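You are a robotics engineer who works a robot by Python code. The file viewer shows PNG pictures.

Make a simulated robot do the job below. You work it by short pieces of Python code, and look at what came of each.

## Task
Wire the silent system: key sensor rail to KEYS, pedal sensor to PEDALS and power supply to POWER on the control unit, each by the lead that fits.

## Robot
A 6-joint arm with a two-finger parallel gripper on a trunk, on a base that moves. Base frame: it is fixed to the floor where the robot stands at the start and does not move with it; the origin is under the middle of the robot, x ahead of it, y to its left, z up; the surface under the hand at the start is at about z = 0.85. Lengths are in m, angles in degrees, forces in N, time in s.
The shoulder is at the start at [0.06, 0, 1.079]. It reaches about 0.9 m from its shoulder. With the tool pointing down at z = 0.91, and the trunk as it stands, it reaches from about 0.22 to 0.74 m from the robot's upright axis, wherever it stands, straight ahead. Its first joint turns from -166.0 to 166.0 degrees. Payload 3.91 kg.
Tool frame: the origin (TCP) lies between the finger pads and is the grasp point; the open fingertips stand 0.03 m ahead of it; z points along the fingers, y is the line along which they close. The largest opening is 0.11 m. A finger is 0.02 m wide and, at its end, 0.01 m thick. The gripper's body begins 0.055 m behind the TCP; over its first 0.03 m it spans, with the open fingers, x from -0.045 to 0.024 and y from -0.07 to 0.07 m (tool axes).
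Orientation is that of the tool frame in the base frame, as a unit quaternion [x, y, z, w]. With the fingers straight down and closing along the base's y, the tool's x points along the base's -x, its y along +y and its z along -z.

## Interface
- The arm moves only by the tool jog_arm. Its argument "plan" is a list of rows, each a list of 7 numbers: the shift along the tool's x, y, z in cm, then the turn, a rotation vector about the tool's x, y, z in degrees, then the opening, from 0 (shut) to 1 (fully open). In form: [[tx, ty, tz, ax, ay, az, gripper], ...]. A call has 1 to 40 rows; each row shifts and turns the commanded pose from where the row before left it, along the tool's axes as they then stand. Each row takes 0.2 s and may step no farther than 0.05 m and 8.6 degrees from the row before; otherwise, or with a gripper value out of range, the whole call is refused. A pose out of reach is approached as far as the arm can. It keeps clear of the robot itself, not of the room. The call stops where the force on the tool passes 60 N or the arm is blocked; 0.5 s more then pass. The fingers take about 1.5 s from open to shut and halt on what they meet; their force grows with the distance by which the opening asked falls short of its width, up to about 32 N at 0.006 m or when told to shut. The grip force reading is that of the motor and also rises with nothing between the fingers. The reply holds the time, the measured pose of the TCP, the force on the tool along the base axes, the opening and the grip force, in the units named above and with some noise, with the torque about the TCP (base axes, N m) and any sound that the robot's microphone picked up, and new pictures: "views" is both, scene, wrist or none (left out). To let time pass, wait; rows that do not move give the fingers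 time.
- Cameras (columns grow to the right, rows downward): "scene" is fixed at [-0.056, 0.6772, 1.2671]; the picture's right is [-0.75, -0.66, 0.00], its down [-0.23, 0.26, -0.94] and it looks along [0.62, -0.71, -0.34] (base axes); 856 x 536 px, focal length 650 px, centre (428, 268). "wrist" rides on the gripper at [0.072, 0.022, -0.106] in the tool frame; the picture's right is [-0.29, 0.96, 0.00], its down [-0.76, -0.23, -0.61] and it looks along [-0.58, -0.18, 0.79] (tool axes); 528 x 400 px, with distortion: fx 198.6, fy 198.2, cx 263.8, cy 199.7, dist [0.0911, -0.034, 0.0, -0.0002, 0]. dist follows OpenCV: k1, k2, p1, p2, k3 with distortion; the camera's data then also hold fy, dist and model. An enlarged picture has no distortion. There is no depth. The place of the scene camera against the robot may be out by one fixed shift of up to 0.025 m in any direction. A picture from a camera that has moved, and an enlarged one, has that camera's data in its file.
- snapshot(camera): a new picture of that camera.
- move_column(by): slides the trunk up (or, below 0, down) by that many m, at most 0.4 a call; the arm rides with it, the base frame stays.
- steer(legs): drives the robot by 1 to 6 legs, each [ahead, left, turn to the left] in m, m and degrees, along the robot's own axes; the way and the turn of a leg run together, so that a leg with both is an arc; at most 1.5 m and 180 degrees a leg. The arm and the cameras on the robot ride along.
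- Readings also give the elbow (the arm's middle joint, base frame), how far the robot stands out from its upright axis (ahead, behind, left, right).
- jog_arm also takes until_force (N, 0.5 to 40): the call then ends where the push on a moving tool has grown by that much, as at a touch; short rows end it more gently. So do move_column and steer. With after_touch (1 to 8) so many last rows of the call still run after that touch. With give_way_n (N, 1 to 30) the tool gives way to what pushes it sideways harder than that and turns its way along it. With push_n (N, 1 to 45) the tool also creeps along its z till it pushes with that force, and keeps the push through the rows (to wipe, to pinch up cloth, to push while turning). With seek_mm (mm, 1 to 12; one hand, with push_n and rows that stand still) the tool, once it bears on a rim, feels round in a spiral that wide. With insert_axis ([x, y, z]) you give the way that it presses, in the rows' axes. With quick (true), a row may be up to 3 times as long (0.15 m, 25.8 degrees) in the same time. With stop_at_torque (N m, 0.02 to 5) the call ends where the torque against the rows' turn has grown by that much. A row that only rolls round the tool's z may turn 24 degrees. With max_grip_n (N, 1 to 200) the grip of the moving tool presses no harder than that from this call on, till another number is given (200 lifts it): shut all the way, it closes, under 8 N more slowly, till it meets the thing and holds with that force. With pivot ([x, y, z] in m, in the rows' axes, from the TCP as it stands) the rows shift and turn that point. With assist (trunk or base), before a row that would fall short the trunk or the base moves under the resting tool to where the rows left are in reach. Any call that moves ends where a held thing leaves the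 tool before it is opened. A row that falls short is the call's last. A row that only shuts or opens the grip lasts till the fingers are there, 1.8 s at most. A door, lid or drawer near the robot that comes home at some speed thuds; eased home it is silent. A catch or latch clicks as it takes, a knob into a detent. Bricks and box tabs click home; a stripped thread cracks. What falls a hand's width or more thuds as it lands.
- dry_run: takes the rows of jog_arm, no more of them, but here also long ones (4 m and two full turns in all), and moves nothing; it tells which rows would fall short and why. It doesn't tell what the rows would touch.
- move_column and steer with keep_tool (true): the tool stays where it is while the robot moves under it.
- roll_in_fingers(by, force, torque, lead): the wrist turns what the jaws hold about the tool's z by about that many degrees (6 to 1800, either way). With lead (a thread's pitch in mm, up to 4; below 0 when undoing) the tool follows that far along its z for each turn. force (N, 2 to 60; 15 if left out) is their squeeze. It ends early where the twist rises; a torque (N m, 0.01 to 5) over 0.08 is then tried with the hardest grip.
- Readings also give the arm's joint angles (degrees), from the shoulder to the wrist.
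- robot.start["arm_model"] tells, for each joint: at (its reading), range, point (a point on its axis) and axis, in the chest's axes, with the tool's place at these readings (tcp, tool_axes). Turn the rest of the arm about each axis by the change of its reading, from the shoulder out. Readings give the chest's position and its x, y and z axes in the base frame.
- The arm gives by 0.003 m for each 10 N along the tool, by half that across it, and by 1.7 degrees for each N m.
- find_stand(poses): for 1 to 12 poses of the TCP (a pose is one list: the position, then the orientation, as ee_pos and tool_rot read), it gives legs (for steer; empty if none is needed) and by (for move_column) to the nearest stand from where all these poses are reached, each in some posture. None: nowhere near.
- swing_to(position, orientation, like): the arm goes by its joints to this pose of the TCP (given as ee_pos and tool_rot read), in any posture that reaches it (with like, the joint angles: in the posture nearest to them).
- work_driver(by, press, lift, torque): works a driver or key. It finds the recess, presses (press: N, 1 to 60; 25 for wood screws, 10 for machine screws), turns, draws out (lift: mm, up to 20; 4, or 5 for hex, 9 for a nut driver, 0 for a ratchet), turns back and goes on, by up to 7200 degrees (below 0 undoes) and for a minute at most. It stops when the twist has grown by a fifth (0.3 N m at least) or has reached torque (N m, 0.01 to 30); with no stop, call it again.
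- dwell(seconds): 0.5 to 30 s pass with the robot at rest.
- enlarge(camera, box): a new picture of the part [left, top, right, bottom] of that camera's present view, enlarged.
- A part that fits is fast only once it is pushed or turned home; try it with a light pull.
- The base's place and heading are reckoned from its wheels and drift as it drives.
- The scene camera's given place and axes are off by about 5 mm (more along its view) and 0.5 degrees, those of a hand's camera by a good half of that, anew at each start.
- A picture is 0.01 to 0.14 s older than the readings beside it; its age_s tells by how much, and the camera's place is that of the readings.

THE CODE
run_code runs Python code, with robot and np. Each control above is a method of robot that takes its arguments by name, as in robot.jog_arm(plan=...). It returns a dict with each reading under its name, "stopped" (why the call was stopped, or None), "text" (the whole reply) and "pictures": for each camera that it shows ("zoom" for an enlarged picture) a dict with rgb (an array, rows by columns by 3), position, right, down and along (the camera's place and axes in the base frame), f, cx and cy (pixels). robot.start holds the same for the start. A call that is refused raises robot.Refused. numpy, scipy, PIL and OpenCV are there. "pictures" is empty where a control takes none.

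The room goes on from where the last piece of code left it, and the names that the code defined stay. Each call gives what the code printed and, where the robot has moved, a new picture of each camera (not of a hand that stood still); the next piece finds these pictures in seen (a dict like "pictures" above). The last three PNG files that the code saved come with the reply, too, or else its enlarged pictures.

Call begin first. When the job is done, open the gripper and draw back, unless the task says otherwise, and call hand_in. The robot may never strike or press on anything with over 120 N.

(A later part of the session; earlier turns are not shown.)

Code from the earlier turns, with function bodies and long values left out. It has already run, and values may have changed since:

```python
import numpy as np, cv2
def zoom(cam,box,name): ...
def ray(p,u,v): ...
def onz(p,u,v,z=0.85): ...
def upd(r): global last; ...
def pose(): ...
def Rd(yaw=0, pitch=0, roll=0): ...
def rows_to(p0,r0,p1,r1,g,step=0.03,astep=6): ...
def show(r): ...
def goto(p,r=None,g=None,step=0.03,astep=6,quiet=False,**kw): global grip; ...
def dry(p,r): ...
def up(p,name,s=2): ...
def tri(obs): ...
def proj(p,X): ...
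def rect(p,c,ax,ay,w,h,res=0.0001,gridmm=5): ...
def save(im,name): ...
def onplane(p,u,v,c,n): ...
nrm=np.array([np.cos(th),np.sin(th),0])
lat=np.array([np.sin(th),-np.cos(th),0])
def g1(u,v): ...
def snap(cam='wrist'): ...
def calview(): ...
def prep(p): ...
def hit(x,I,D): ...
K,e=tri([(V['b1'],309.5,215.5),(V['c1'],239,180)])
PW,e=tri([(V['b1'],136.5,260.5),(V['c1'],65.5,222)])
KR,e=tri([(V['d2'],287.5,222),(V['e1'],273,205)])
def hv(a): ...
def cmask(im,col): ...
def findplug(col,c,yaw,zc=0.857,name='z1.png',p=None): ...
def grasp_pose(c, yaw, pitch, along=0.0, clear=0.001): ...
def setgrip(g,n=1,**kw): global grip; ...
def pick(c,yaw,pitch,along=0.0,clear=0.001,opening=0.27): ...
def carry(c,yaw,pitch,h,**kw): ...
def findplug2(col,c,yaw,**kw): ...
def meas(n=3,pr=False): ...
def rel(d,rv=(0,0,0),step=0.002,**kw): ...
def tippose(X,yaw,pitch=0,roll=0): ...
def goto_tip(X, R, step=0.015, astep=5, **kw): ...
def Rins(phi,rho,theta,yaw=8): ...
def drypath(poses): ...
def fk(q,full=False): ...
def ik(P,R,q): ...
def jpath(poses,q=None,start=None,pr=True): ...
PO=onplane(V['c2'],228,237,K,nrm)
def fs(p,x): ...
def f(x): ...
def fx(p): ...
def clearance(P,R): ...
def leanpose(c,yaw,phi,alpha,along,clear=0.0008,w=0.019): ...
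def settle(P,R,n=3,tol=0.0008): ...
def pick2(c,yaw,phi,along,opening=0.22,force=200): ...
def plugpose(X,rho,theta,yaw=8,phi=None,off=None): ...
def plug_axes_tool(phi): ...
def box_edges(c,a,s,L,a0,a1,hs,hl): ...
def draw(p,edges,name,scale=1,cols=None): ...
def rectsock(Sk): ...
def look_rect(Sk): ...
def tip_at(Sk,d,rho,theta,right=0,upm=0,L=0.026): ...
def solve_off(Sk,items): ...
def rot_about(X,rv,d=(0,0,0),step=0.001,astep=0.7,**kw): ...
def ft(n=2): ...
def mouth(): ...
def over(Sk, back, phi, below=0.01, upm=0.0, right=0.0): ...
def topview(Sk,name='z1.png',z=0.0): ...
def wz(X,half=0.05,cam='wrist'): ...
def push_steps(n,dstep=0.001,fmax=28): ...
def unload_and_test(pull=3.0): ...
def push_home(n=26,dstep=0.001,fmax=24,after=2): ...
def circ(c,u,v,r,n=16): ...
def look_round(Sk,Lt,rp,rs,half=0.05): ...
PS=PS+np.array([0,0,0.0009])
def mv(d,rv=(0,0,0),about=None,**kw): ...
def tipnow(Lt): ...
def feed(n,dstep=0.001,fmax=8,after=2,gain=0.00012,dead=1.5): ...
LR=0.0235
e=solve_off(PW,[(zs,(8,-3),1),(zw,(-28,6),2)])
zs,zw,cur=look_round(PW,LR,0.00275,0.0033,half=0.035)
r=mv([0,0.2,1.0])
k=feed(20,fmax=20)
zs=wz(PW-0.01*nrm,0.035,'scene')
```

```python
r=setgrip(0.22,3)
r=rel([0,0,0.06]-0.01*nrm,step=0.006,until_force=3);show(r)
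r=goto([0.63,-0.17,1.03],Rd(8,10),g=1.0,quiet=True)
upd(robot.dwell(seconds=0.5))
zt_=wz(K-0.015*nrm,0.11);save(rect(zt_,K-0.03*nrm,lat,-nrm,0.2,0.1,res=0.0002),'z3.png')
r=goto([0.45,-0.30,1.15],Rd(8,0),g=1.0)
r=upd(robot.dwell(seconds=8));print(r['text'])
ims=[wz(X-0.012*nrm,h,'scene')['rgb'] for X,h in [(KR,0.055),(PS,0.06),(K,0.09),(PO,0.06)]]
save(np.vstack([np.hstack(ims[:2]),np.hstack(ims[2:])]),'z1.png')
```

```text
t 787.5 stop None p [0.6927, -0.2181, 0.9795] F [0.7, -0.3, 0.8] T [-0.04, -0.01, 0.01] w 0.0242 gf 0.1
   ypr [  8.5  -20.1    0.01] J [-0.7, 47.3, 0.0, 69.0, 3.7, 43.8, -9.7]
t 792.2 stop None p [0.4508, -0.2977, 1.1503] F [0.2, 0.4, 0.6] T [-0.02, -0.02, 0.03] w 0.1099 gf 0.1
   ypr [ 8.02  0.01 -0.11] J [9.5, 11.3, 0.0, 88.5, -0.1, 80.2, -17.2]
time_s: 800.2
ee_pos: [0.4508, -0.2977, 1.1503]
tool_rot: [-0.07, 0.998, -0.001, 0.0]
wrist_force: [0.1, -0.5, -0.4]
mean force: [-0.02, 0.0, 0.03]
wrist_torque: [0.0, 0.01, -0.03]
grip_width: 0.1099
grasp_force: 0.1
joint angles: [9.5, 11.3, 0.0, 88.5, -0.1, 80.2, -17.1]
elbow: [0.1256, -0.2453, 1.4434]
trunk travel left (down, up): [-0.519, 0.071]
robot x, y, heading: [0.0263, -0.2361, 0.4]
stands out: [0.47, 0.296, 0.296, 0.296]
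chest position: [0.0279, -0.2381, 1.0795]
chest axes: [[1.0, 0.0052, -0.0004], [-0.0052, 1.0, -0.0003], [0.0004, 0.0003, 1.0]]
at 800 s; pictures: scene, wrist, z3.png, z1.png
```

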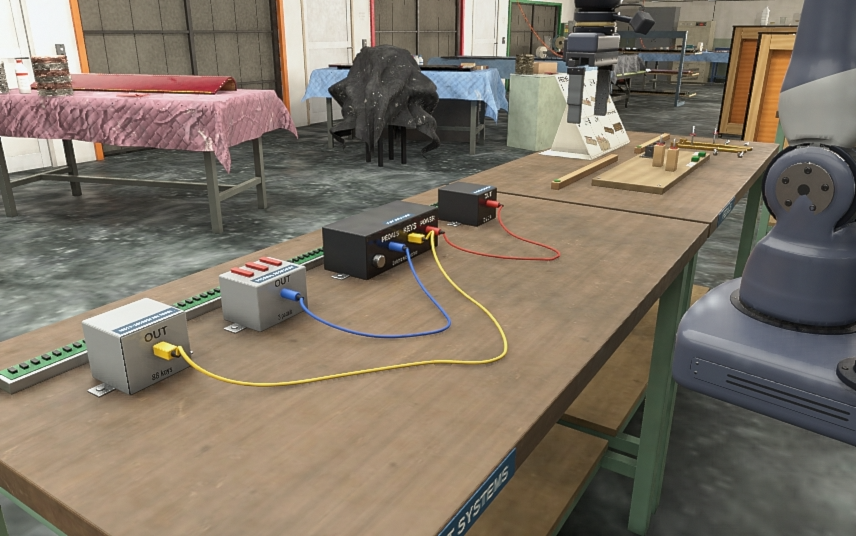

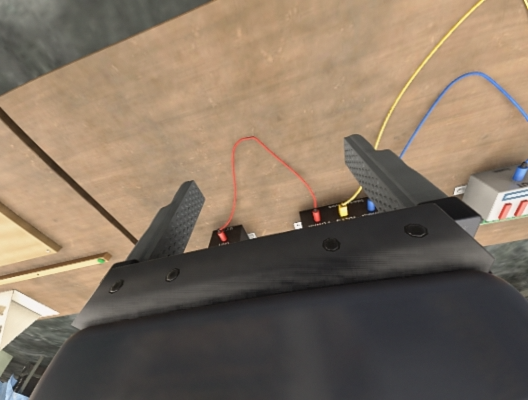

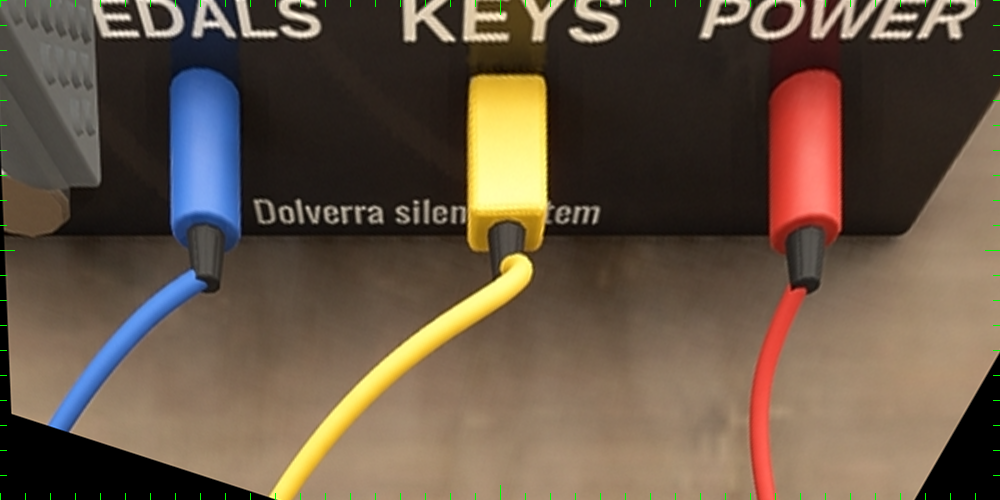

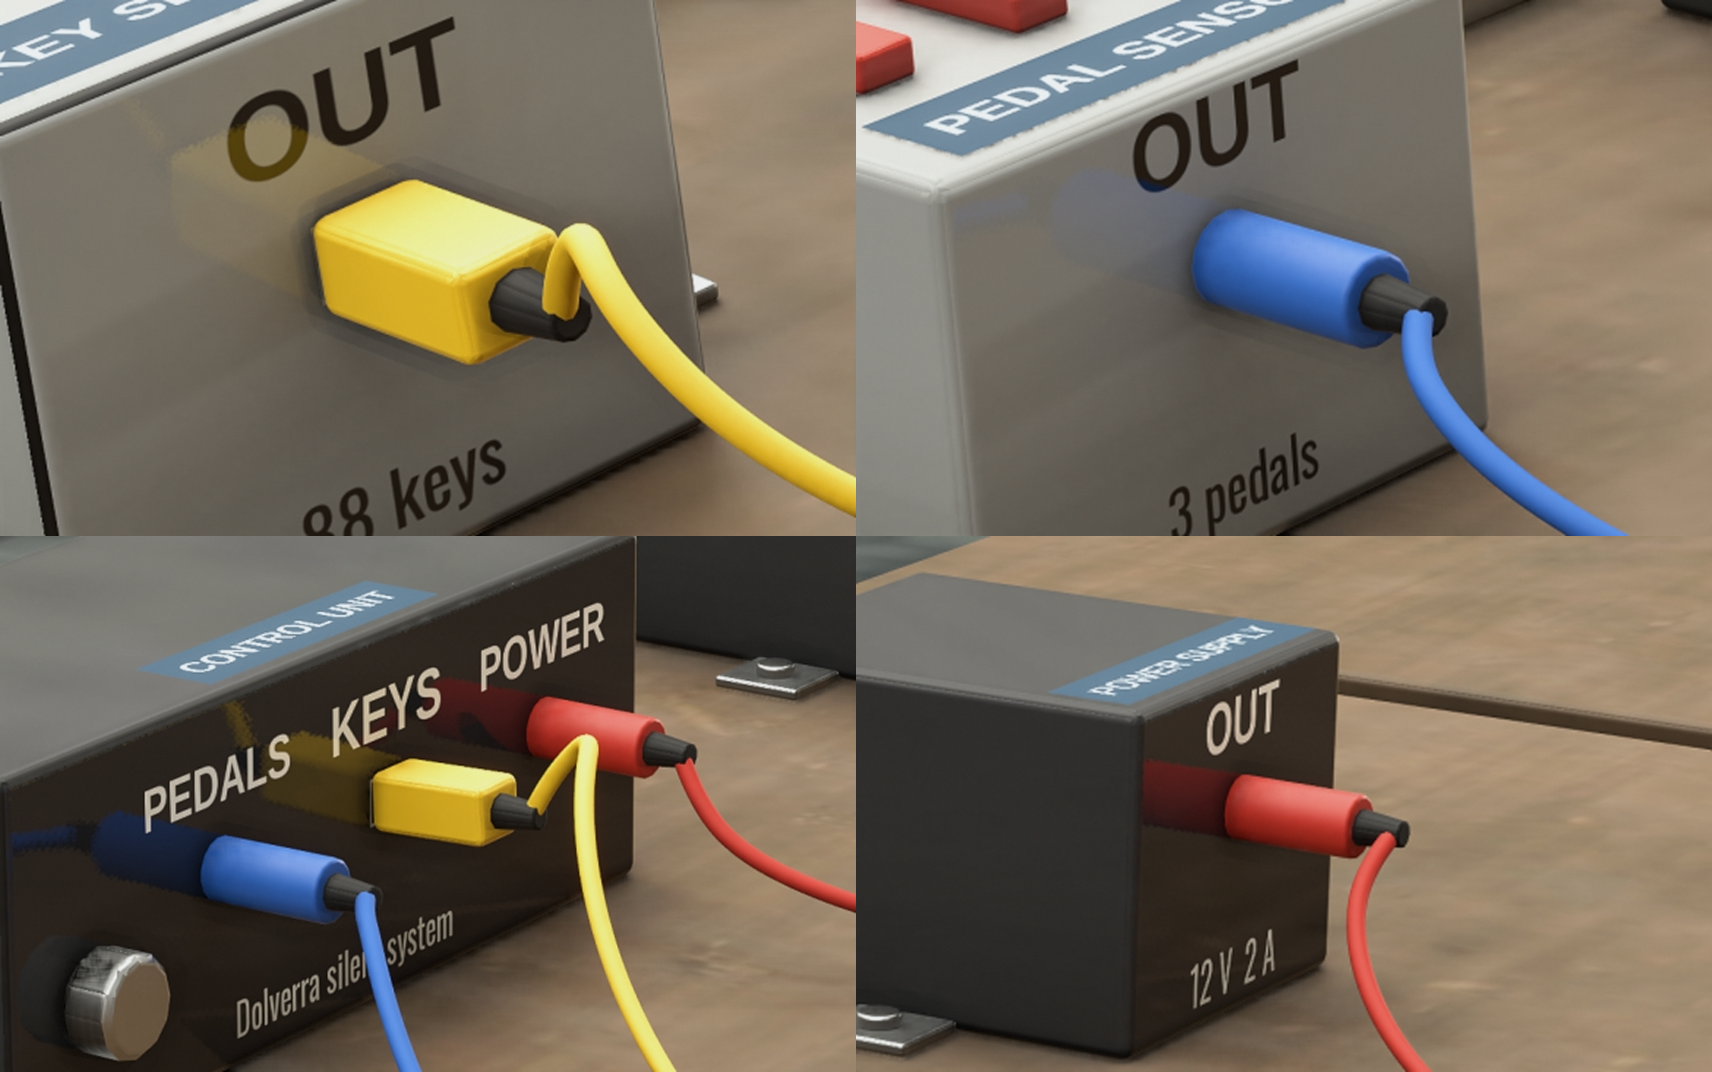

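Request:
hand_in()

```text
Handed in.
```

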